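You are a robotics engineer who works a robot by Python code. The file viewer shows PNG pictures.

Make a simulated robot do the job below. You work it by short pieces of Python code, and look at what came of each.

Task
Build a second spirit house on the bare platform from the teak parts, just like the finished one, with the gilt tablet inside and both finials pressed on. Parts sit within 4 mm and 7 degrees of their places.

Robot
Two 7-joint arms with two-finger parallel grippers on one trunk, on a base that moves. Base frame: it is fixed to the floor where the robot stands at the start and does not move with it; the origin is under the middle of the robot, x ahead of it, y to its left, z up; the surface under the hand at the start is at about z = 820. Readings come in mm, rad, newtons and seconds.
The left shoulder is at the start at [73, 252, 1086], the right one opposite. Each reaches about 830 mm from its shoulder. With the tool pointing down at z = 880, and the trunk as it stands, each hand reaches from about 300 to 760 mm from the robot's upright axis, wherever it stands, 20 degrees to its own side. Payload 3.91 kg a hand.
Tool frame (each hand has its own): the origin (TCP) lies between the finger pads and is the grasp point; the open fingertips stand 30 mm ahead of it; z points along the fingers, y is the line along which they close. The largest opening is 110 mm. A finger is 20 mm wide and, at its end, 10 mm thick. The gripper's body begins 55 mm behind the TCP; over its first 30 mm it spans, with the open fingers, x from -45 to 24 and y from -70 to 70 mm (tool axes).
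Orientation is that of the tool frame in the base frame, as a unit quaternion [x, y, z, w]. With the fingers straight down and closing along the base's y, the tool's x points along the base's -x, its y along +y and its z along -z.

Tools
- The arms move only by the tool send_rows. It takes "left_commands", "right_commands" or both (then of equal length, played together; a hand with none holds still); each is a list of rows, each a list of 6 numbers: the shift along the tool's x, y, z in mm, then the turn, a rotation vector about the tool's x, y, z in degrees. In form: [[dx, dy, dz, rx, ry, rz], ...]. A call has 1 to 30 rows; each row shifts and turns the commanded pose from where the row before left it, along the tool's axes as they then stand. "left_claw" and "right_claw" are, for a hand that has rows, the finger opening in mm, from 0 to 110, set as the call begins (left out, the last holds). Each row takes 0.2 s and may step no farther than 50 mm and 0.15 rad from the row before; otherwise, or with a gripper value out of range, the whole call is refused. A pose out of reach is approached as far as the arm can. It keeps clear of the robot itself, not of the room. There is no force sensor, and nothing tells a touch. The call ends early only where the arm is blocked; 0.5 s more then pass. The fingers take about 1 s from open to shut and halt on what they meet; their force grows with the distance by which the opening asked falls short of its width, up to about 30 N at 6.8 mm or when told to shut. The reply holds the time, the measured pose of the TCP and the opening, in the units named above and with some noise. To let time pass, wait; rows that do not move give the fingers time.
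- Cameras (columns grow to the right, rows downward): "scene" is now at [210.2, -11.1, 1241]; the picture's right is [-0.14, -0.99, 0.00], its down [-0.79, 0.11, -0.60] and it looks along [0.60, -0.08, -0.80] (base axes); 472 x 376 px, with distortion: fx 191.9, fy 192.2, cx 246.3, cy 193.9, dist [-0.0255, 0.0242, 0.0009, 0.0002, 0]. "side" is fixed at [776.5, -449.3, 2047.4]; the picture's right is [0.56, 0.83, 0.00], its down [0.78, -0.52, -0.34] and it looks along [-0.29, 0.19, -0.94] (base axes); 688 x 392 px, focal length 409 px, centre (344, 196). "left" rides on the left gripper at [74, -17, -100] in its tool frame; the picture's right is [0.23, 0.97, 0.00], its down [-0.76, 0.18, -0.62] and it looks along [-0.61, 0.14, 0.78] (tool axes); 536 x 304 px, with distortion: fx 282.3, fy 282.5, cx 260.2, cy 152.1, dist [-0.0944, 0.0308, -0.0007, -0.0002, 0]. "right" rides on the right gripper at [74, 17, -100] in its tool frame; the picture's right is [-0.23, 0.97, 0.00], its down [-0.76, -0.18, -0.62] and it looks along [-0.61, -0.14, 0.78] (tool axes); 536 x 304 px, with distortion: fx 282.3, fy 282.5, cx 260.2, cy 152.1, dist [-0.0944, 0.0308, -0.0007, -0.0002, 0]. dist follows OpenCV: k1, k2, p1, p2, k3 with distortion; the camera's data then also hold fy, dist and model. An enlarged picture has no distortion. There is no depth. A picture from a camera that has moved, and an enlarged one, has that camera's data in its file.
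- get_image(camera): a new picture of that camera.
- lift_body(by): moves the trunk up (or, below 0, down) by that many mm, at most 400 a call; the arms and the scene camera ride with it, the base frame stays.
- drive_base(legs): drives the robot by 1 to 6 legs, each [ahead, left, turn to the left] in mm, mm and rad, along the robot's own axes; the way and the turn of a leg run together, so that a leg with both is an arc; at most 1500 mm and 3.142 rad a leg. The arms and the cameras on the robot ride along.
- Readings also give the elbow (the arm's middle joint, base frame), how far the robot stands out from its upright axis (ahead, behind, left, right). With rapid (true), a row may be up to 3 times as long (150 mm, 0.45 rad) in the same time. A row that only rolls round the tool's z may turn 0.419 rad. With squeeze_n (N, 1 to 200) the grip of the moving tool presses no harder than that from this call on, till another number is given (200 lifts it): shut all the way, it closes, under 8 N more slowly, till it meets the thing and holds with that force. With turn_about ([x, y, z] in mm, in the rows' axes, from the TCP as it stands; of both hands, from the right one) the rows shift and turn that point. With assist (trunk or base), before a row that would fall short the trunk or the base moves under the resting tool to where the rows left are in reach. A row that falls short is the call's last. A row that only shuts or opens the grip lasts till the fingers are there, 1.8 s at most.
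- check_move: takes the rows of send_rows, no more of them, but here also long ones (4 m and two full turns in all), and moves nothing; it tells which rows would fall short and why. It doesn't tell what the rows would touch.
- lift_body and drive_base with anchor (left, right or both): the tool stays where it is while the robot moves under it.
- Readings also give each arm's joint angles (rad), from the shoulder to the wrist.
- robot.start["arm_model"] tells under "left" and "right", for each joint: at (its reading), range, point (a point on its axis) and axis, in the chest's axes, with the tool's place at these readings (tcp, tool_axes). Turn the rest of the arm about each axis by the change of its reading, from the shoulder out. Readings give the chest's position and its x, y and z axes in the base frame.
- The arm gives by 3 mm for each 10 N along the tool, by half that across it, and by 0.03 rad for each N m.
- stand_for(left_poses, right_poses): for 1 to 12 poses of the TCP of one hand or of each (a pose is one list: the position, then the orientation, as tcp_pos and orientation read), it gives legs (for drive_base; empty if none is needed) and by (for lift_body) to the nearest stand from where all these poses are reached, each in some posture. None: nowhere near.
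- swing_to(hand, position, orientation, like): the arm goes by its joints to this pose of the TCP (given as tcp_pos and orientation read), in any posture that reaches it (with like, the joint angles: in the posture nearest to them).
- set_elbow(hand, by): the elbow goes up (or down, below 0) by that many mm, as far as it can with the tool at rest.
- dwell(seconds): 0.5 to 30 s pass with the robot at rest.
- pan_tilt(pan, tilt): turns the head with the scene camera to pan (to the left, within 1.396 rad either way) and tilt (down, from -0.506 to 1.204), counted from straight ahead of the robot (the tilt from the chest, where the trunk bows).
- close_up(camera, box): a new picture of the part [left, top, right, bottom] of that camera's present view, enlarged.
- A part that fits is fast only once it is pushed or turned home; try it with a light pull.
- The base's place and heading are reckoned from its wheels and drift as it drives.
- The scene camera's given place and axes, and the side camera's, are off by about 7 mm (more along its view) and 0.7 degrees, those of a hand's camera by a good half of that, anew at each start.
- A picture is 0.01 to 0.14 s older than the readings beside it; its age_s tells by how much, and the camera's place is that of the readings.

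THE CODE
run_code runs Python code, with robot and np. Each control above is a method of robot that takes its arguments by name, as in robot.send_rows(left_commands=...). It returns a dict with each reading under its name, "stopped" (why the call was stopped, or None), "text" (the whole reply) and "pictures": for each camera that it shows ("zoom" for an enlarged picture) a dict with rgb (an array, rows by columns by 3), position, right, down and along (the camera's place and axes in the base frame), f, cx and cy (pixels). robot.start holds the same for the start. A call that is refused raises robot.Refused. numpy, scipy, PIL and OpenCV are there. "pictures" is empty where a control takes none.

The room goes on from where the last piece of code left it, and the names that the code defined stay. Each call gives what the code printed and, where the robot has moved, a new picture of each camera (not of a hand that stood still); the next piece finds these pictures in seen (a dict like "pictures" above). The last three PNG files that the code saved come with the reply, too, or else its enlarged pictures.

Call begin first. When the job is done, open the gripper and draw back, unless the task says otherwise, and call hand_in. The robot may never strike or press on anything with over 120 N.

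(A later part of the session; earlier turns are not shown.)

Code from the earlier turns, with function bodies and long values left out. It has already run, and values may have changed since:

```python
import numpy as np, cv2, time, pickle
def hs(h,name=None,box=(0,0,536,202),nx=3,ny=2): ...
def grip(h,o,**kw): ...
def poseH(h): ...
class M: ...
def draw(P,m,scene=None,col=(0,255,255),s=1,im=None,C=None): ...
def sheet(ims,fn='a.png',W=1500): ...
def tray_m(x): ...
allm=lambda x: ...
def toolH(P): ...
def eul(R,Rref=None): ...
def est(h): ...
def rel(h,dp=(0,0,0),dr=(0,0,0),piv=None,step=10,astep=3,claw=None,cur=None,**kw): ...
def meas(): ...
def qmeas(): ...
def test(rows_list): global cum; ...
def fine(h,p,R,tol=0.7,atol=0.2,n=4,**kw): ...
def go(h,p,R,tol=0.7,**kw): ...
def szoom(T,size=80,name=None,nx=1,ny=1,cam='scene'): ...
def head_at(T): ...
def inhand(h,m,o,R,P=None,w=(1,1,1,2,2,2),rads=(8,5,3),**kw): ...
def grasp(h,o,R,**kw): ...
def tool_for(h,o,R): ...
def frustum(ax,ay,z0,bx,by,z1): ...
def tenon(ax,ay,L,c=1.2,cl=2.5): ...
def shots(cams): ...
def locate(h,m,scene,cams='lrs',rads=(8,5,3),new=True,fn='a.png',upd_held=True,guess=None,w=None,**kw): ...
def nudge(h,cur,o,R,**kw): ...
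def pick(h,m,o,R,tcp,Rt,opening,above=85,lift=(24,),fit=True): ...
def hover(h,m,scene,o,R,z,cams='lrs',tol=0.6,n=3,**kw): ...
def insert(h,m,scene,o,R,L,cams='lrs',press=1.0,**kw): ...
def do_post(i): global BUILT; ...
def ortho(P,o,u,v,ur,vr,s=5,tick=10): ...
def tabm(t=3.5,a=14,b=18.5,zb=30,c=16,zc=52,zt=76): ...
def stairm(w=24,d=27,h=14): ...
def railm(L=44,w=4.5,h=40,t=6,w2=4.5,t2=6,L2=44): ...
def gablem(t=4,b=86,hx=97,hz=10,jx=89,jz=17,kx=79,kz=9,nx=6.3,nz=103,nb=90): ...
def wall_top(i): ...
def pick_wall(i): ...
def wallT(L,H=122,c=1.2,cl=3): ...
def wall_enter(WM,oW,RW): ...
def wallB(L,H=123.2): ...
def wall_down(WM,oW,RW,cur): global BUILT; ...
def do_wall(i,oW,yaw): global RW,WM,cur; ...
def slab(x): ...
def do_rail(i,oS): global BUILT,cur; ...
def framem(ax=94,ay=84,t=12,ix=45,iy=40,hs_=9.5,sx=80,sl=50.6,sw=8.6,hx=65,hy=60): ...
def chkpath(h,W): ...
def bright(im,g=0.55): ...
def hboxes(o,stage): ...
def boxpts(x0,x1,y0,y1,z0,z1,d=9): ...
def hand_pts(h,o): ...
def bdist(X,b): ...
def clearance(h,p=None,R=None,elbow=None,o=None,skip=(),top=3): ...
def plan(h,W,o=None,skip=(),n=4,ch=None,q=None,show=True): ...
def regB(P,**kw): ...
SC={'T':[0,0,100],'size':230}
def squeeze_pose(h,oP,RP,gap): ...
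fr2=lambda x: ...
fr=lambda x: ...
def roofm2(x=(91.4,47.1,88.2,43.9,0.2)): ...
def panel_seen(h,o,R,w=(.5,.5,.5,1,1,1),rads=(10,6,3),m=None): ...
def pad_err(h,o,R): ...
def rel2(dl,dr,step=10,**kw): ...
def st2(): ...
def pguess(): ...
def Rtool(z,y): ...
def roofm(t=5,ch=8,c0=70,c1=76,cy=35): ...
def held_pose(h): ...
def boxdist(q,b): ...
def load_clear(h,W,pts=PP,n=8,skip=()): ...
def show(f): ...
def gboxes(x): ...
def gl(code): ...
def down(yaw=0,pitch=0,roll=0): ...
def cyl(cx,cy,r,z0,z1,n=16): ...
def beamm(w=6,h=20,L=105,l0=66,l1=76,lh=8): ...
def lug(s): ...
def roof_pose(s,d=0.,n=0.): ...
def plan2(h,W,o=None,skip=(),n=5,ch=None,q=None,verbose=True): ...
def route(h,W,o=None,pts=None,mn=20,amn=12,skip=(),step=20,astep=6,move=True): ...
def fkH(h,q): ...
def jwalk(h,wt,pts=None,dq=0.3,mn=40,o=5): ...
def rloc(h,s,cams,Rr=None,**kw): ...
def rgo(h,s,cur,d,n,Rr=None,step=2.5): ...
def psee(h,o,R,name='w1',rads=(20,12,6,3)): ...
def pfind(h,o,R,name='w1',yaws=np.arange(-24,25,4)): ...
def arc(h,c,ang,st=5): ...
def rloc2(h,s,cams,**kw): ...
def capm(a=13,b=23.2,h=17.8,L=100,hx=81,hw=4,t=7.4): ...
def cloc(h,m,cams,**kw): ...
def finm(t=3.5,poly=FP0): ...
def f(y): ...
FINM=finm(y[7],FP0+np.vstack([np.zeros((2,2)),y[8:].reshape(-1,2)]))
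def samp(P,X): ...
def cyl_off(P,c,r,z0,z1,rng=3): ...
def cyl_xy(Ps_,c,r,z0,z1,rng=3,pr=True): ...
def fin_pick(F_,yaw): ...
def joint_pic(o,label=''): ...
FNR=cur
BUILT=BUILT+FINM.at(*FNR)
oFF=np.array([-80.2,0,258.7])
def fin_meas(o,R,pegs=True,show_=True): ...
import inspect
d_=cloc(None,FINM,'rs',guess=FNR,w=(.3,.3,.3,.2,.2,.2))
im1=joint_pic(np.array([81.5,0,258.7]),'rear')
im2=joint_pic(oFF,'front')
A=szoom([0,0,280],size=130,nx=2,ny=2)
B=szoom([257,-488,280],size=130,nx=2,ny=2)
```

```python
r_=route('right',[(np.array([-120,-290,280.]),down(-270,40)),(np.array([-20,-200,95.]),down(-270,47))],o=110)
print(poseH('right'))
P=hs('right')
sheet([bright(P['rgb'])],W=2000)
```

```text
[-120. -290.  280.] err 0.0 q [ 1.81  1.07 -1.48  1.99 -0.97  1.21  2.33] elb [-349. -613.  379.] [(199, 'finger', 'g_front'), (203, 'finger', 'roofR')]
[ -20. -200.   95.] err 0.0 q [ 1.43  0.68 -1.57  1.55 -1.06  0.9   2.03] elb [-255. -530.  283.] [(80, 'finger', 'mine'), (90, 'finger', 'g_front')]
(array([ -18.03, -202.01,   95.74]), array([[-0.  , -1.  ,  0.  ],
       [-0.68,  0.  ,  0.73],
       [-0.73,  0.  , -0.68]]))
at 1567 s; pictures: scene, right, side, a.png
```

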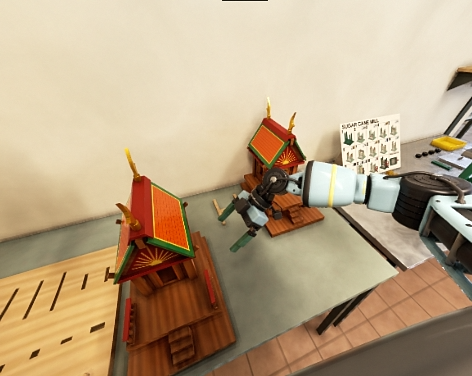

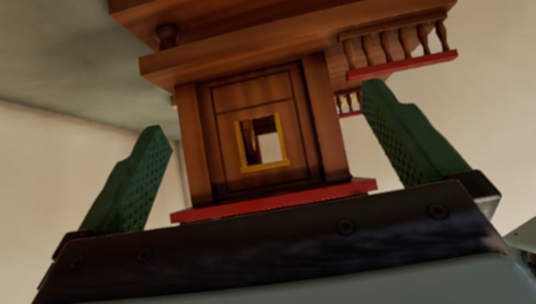

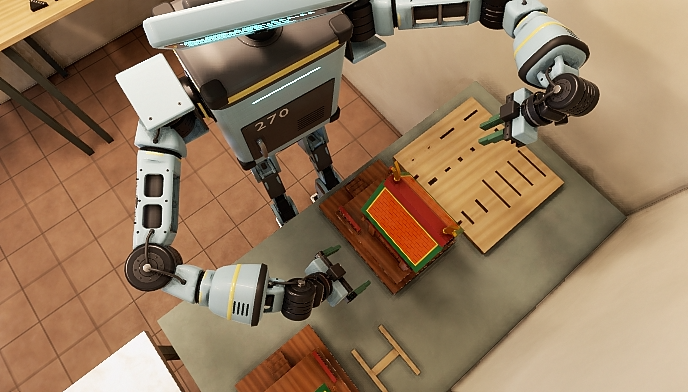

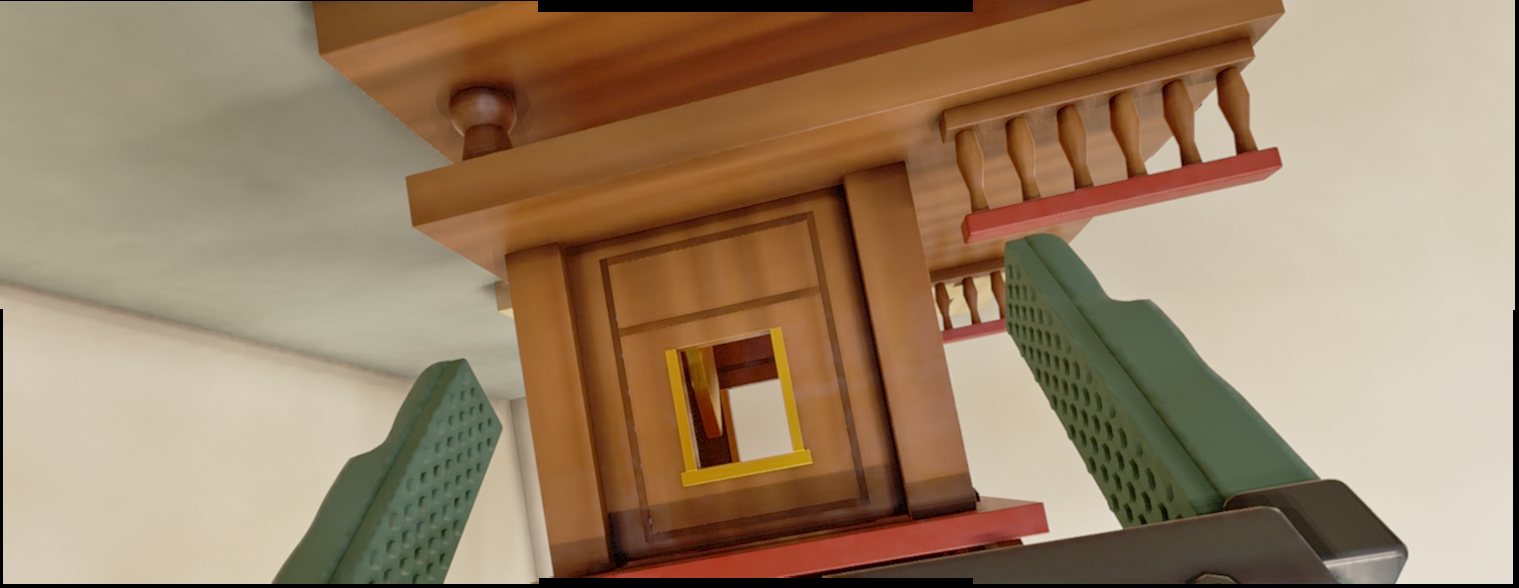

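```python
try:
    im=ortho(P,np.array([0,-82.,0]),np.array([1.,0,0]),np.array([0,0,1.]),(-110,110),(80,160),s=6,tick=10)
except Exception as ex:
    print(ex); im=None
try:
    im2=draw(P,BUILT)
except Exception as ex:
    print(ex); im2=None
sheet([x for x in (im2,im) if x is not None],W=1600)
```

```text
at 1567 s; pictures: a.png
```

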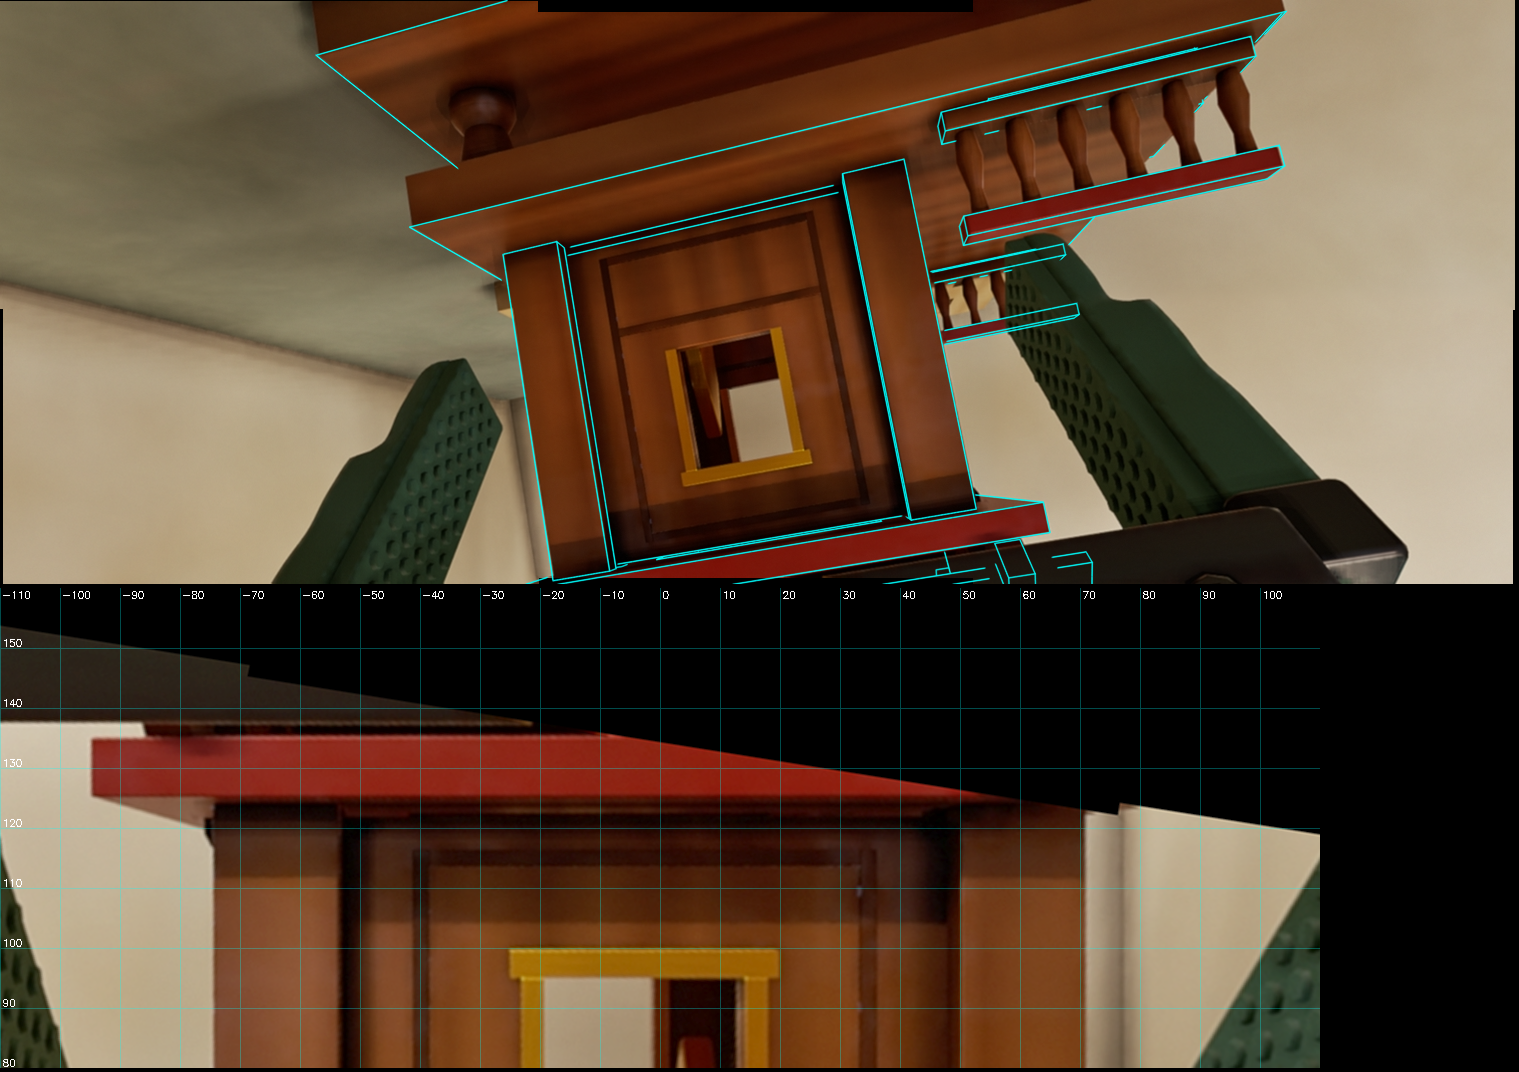

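```python
route('right',[(np.array([-120,-290,280.]),down(-270,40)),(np.array([-230,-380,370.]),down(-250,25))],o=110)
grip('left',110)
route('left',[(np.array([-140,300,380.]),down(215,20))],o=110)
print(poseH('left')[0],poseH('right')[0])
head_at([30,-60,60])
robot.dwell(seconds=3)
SC['T']=np.array([0,0,230.]); SC['size']=150
A=szoom([-40,0,120],size=300,nx=2,ny=2)
Z=robot.close_up(camera='side',box=[150,60,640,392])['pictures']['zoom']['rgb']
sheet([A['rgb'],Z],W=2000)
```

```text
[-120. -290.  280.] err 0.0 q [ 1.83  1.08 -1.5   2.   -0.96  1.2   2.33] elb [-350. -614.  382.] [(94, 'finger', 'g_front'), (103, 'finger', 'roofR')]
[-230. -380.  370.] err 0.0 q [ 2.07  1.26 -1.37  2.08 -0.79  1.76  2.14] elb [-415. -635.  410.] [(220, 'finger', 'g_front'), (223, 'body', 'fin')]
[-140.  300.  380.] err 0.0 q [ 2.7   1.29 -2.1   1.84 -0.85  2.    1.4 ] elb [-332.  487.  446.] [(65, 'forearm', 'wall'), (162, 'finger', 'roofL')]
[-141.42  301.09  379.24] [-231.95 -380.06  369.94]
at 1581 s; pictures: scene, right, left, side, a.png
```

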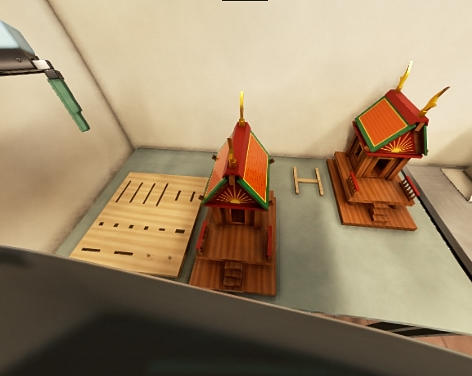

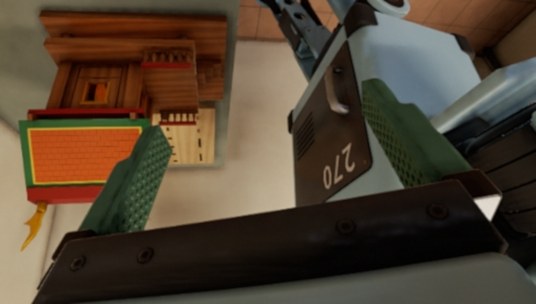

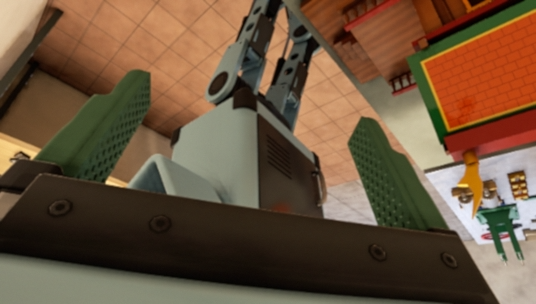

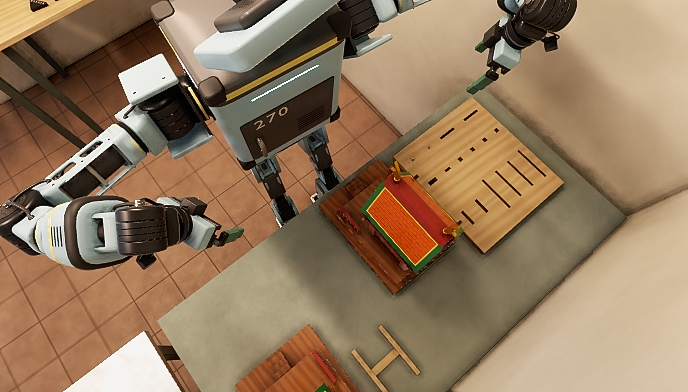

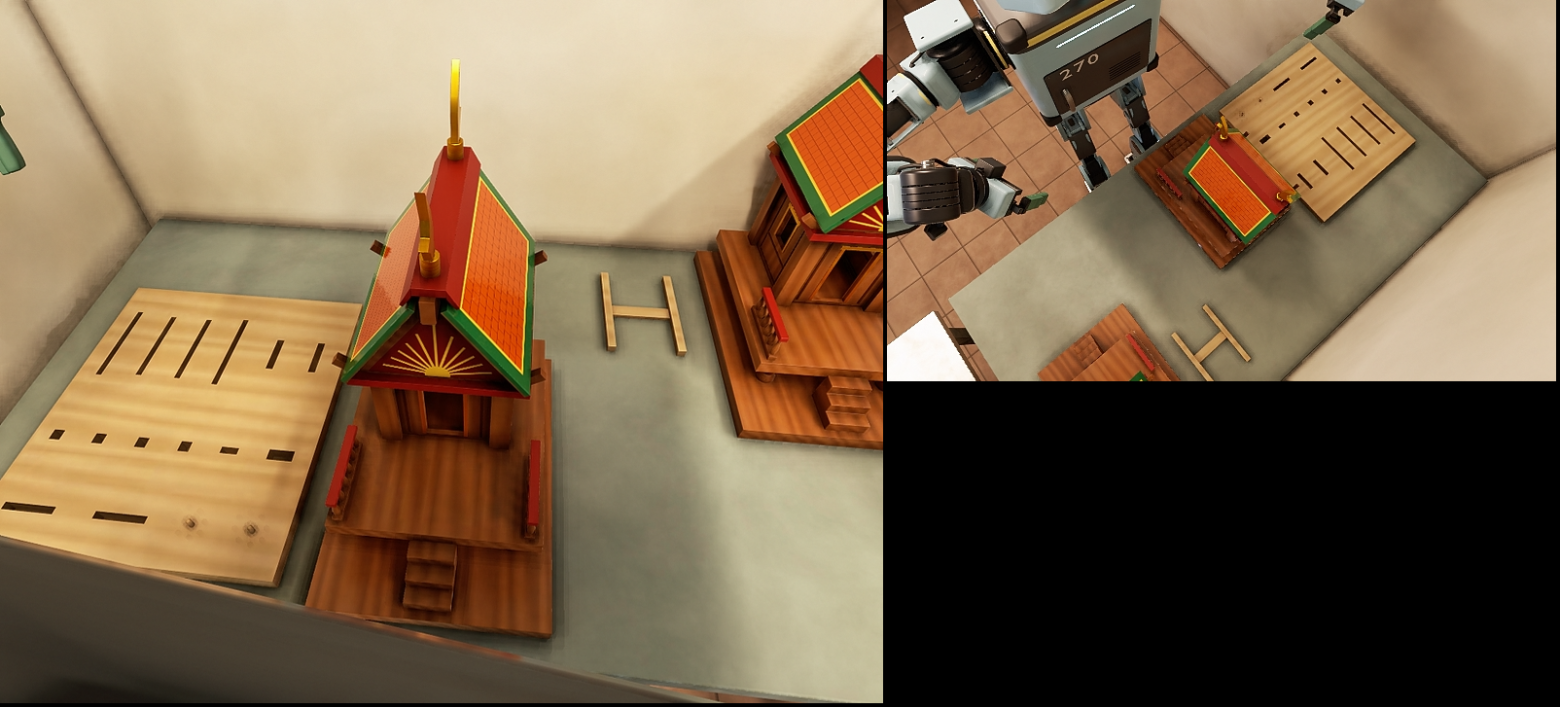

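Request:
hand_in()

```text
Handed in.
```

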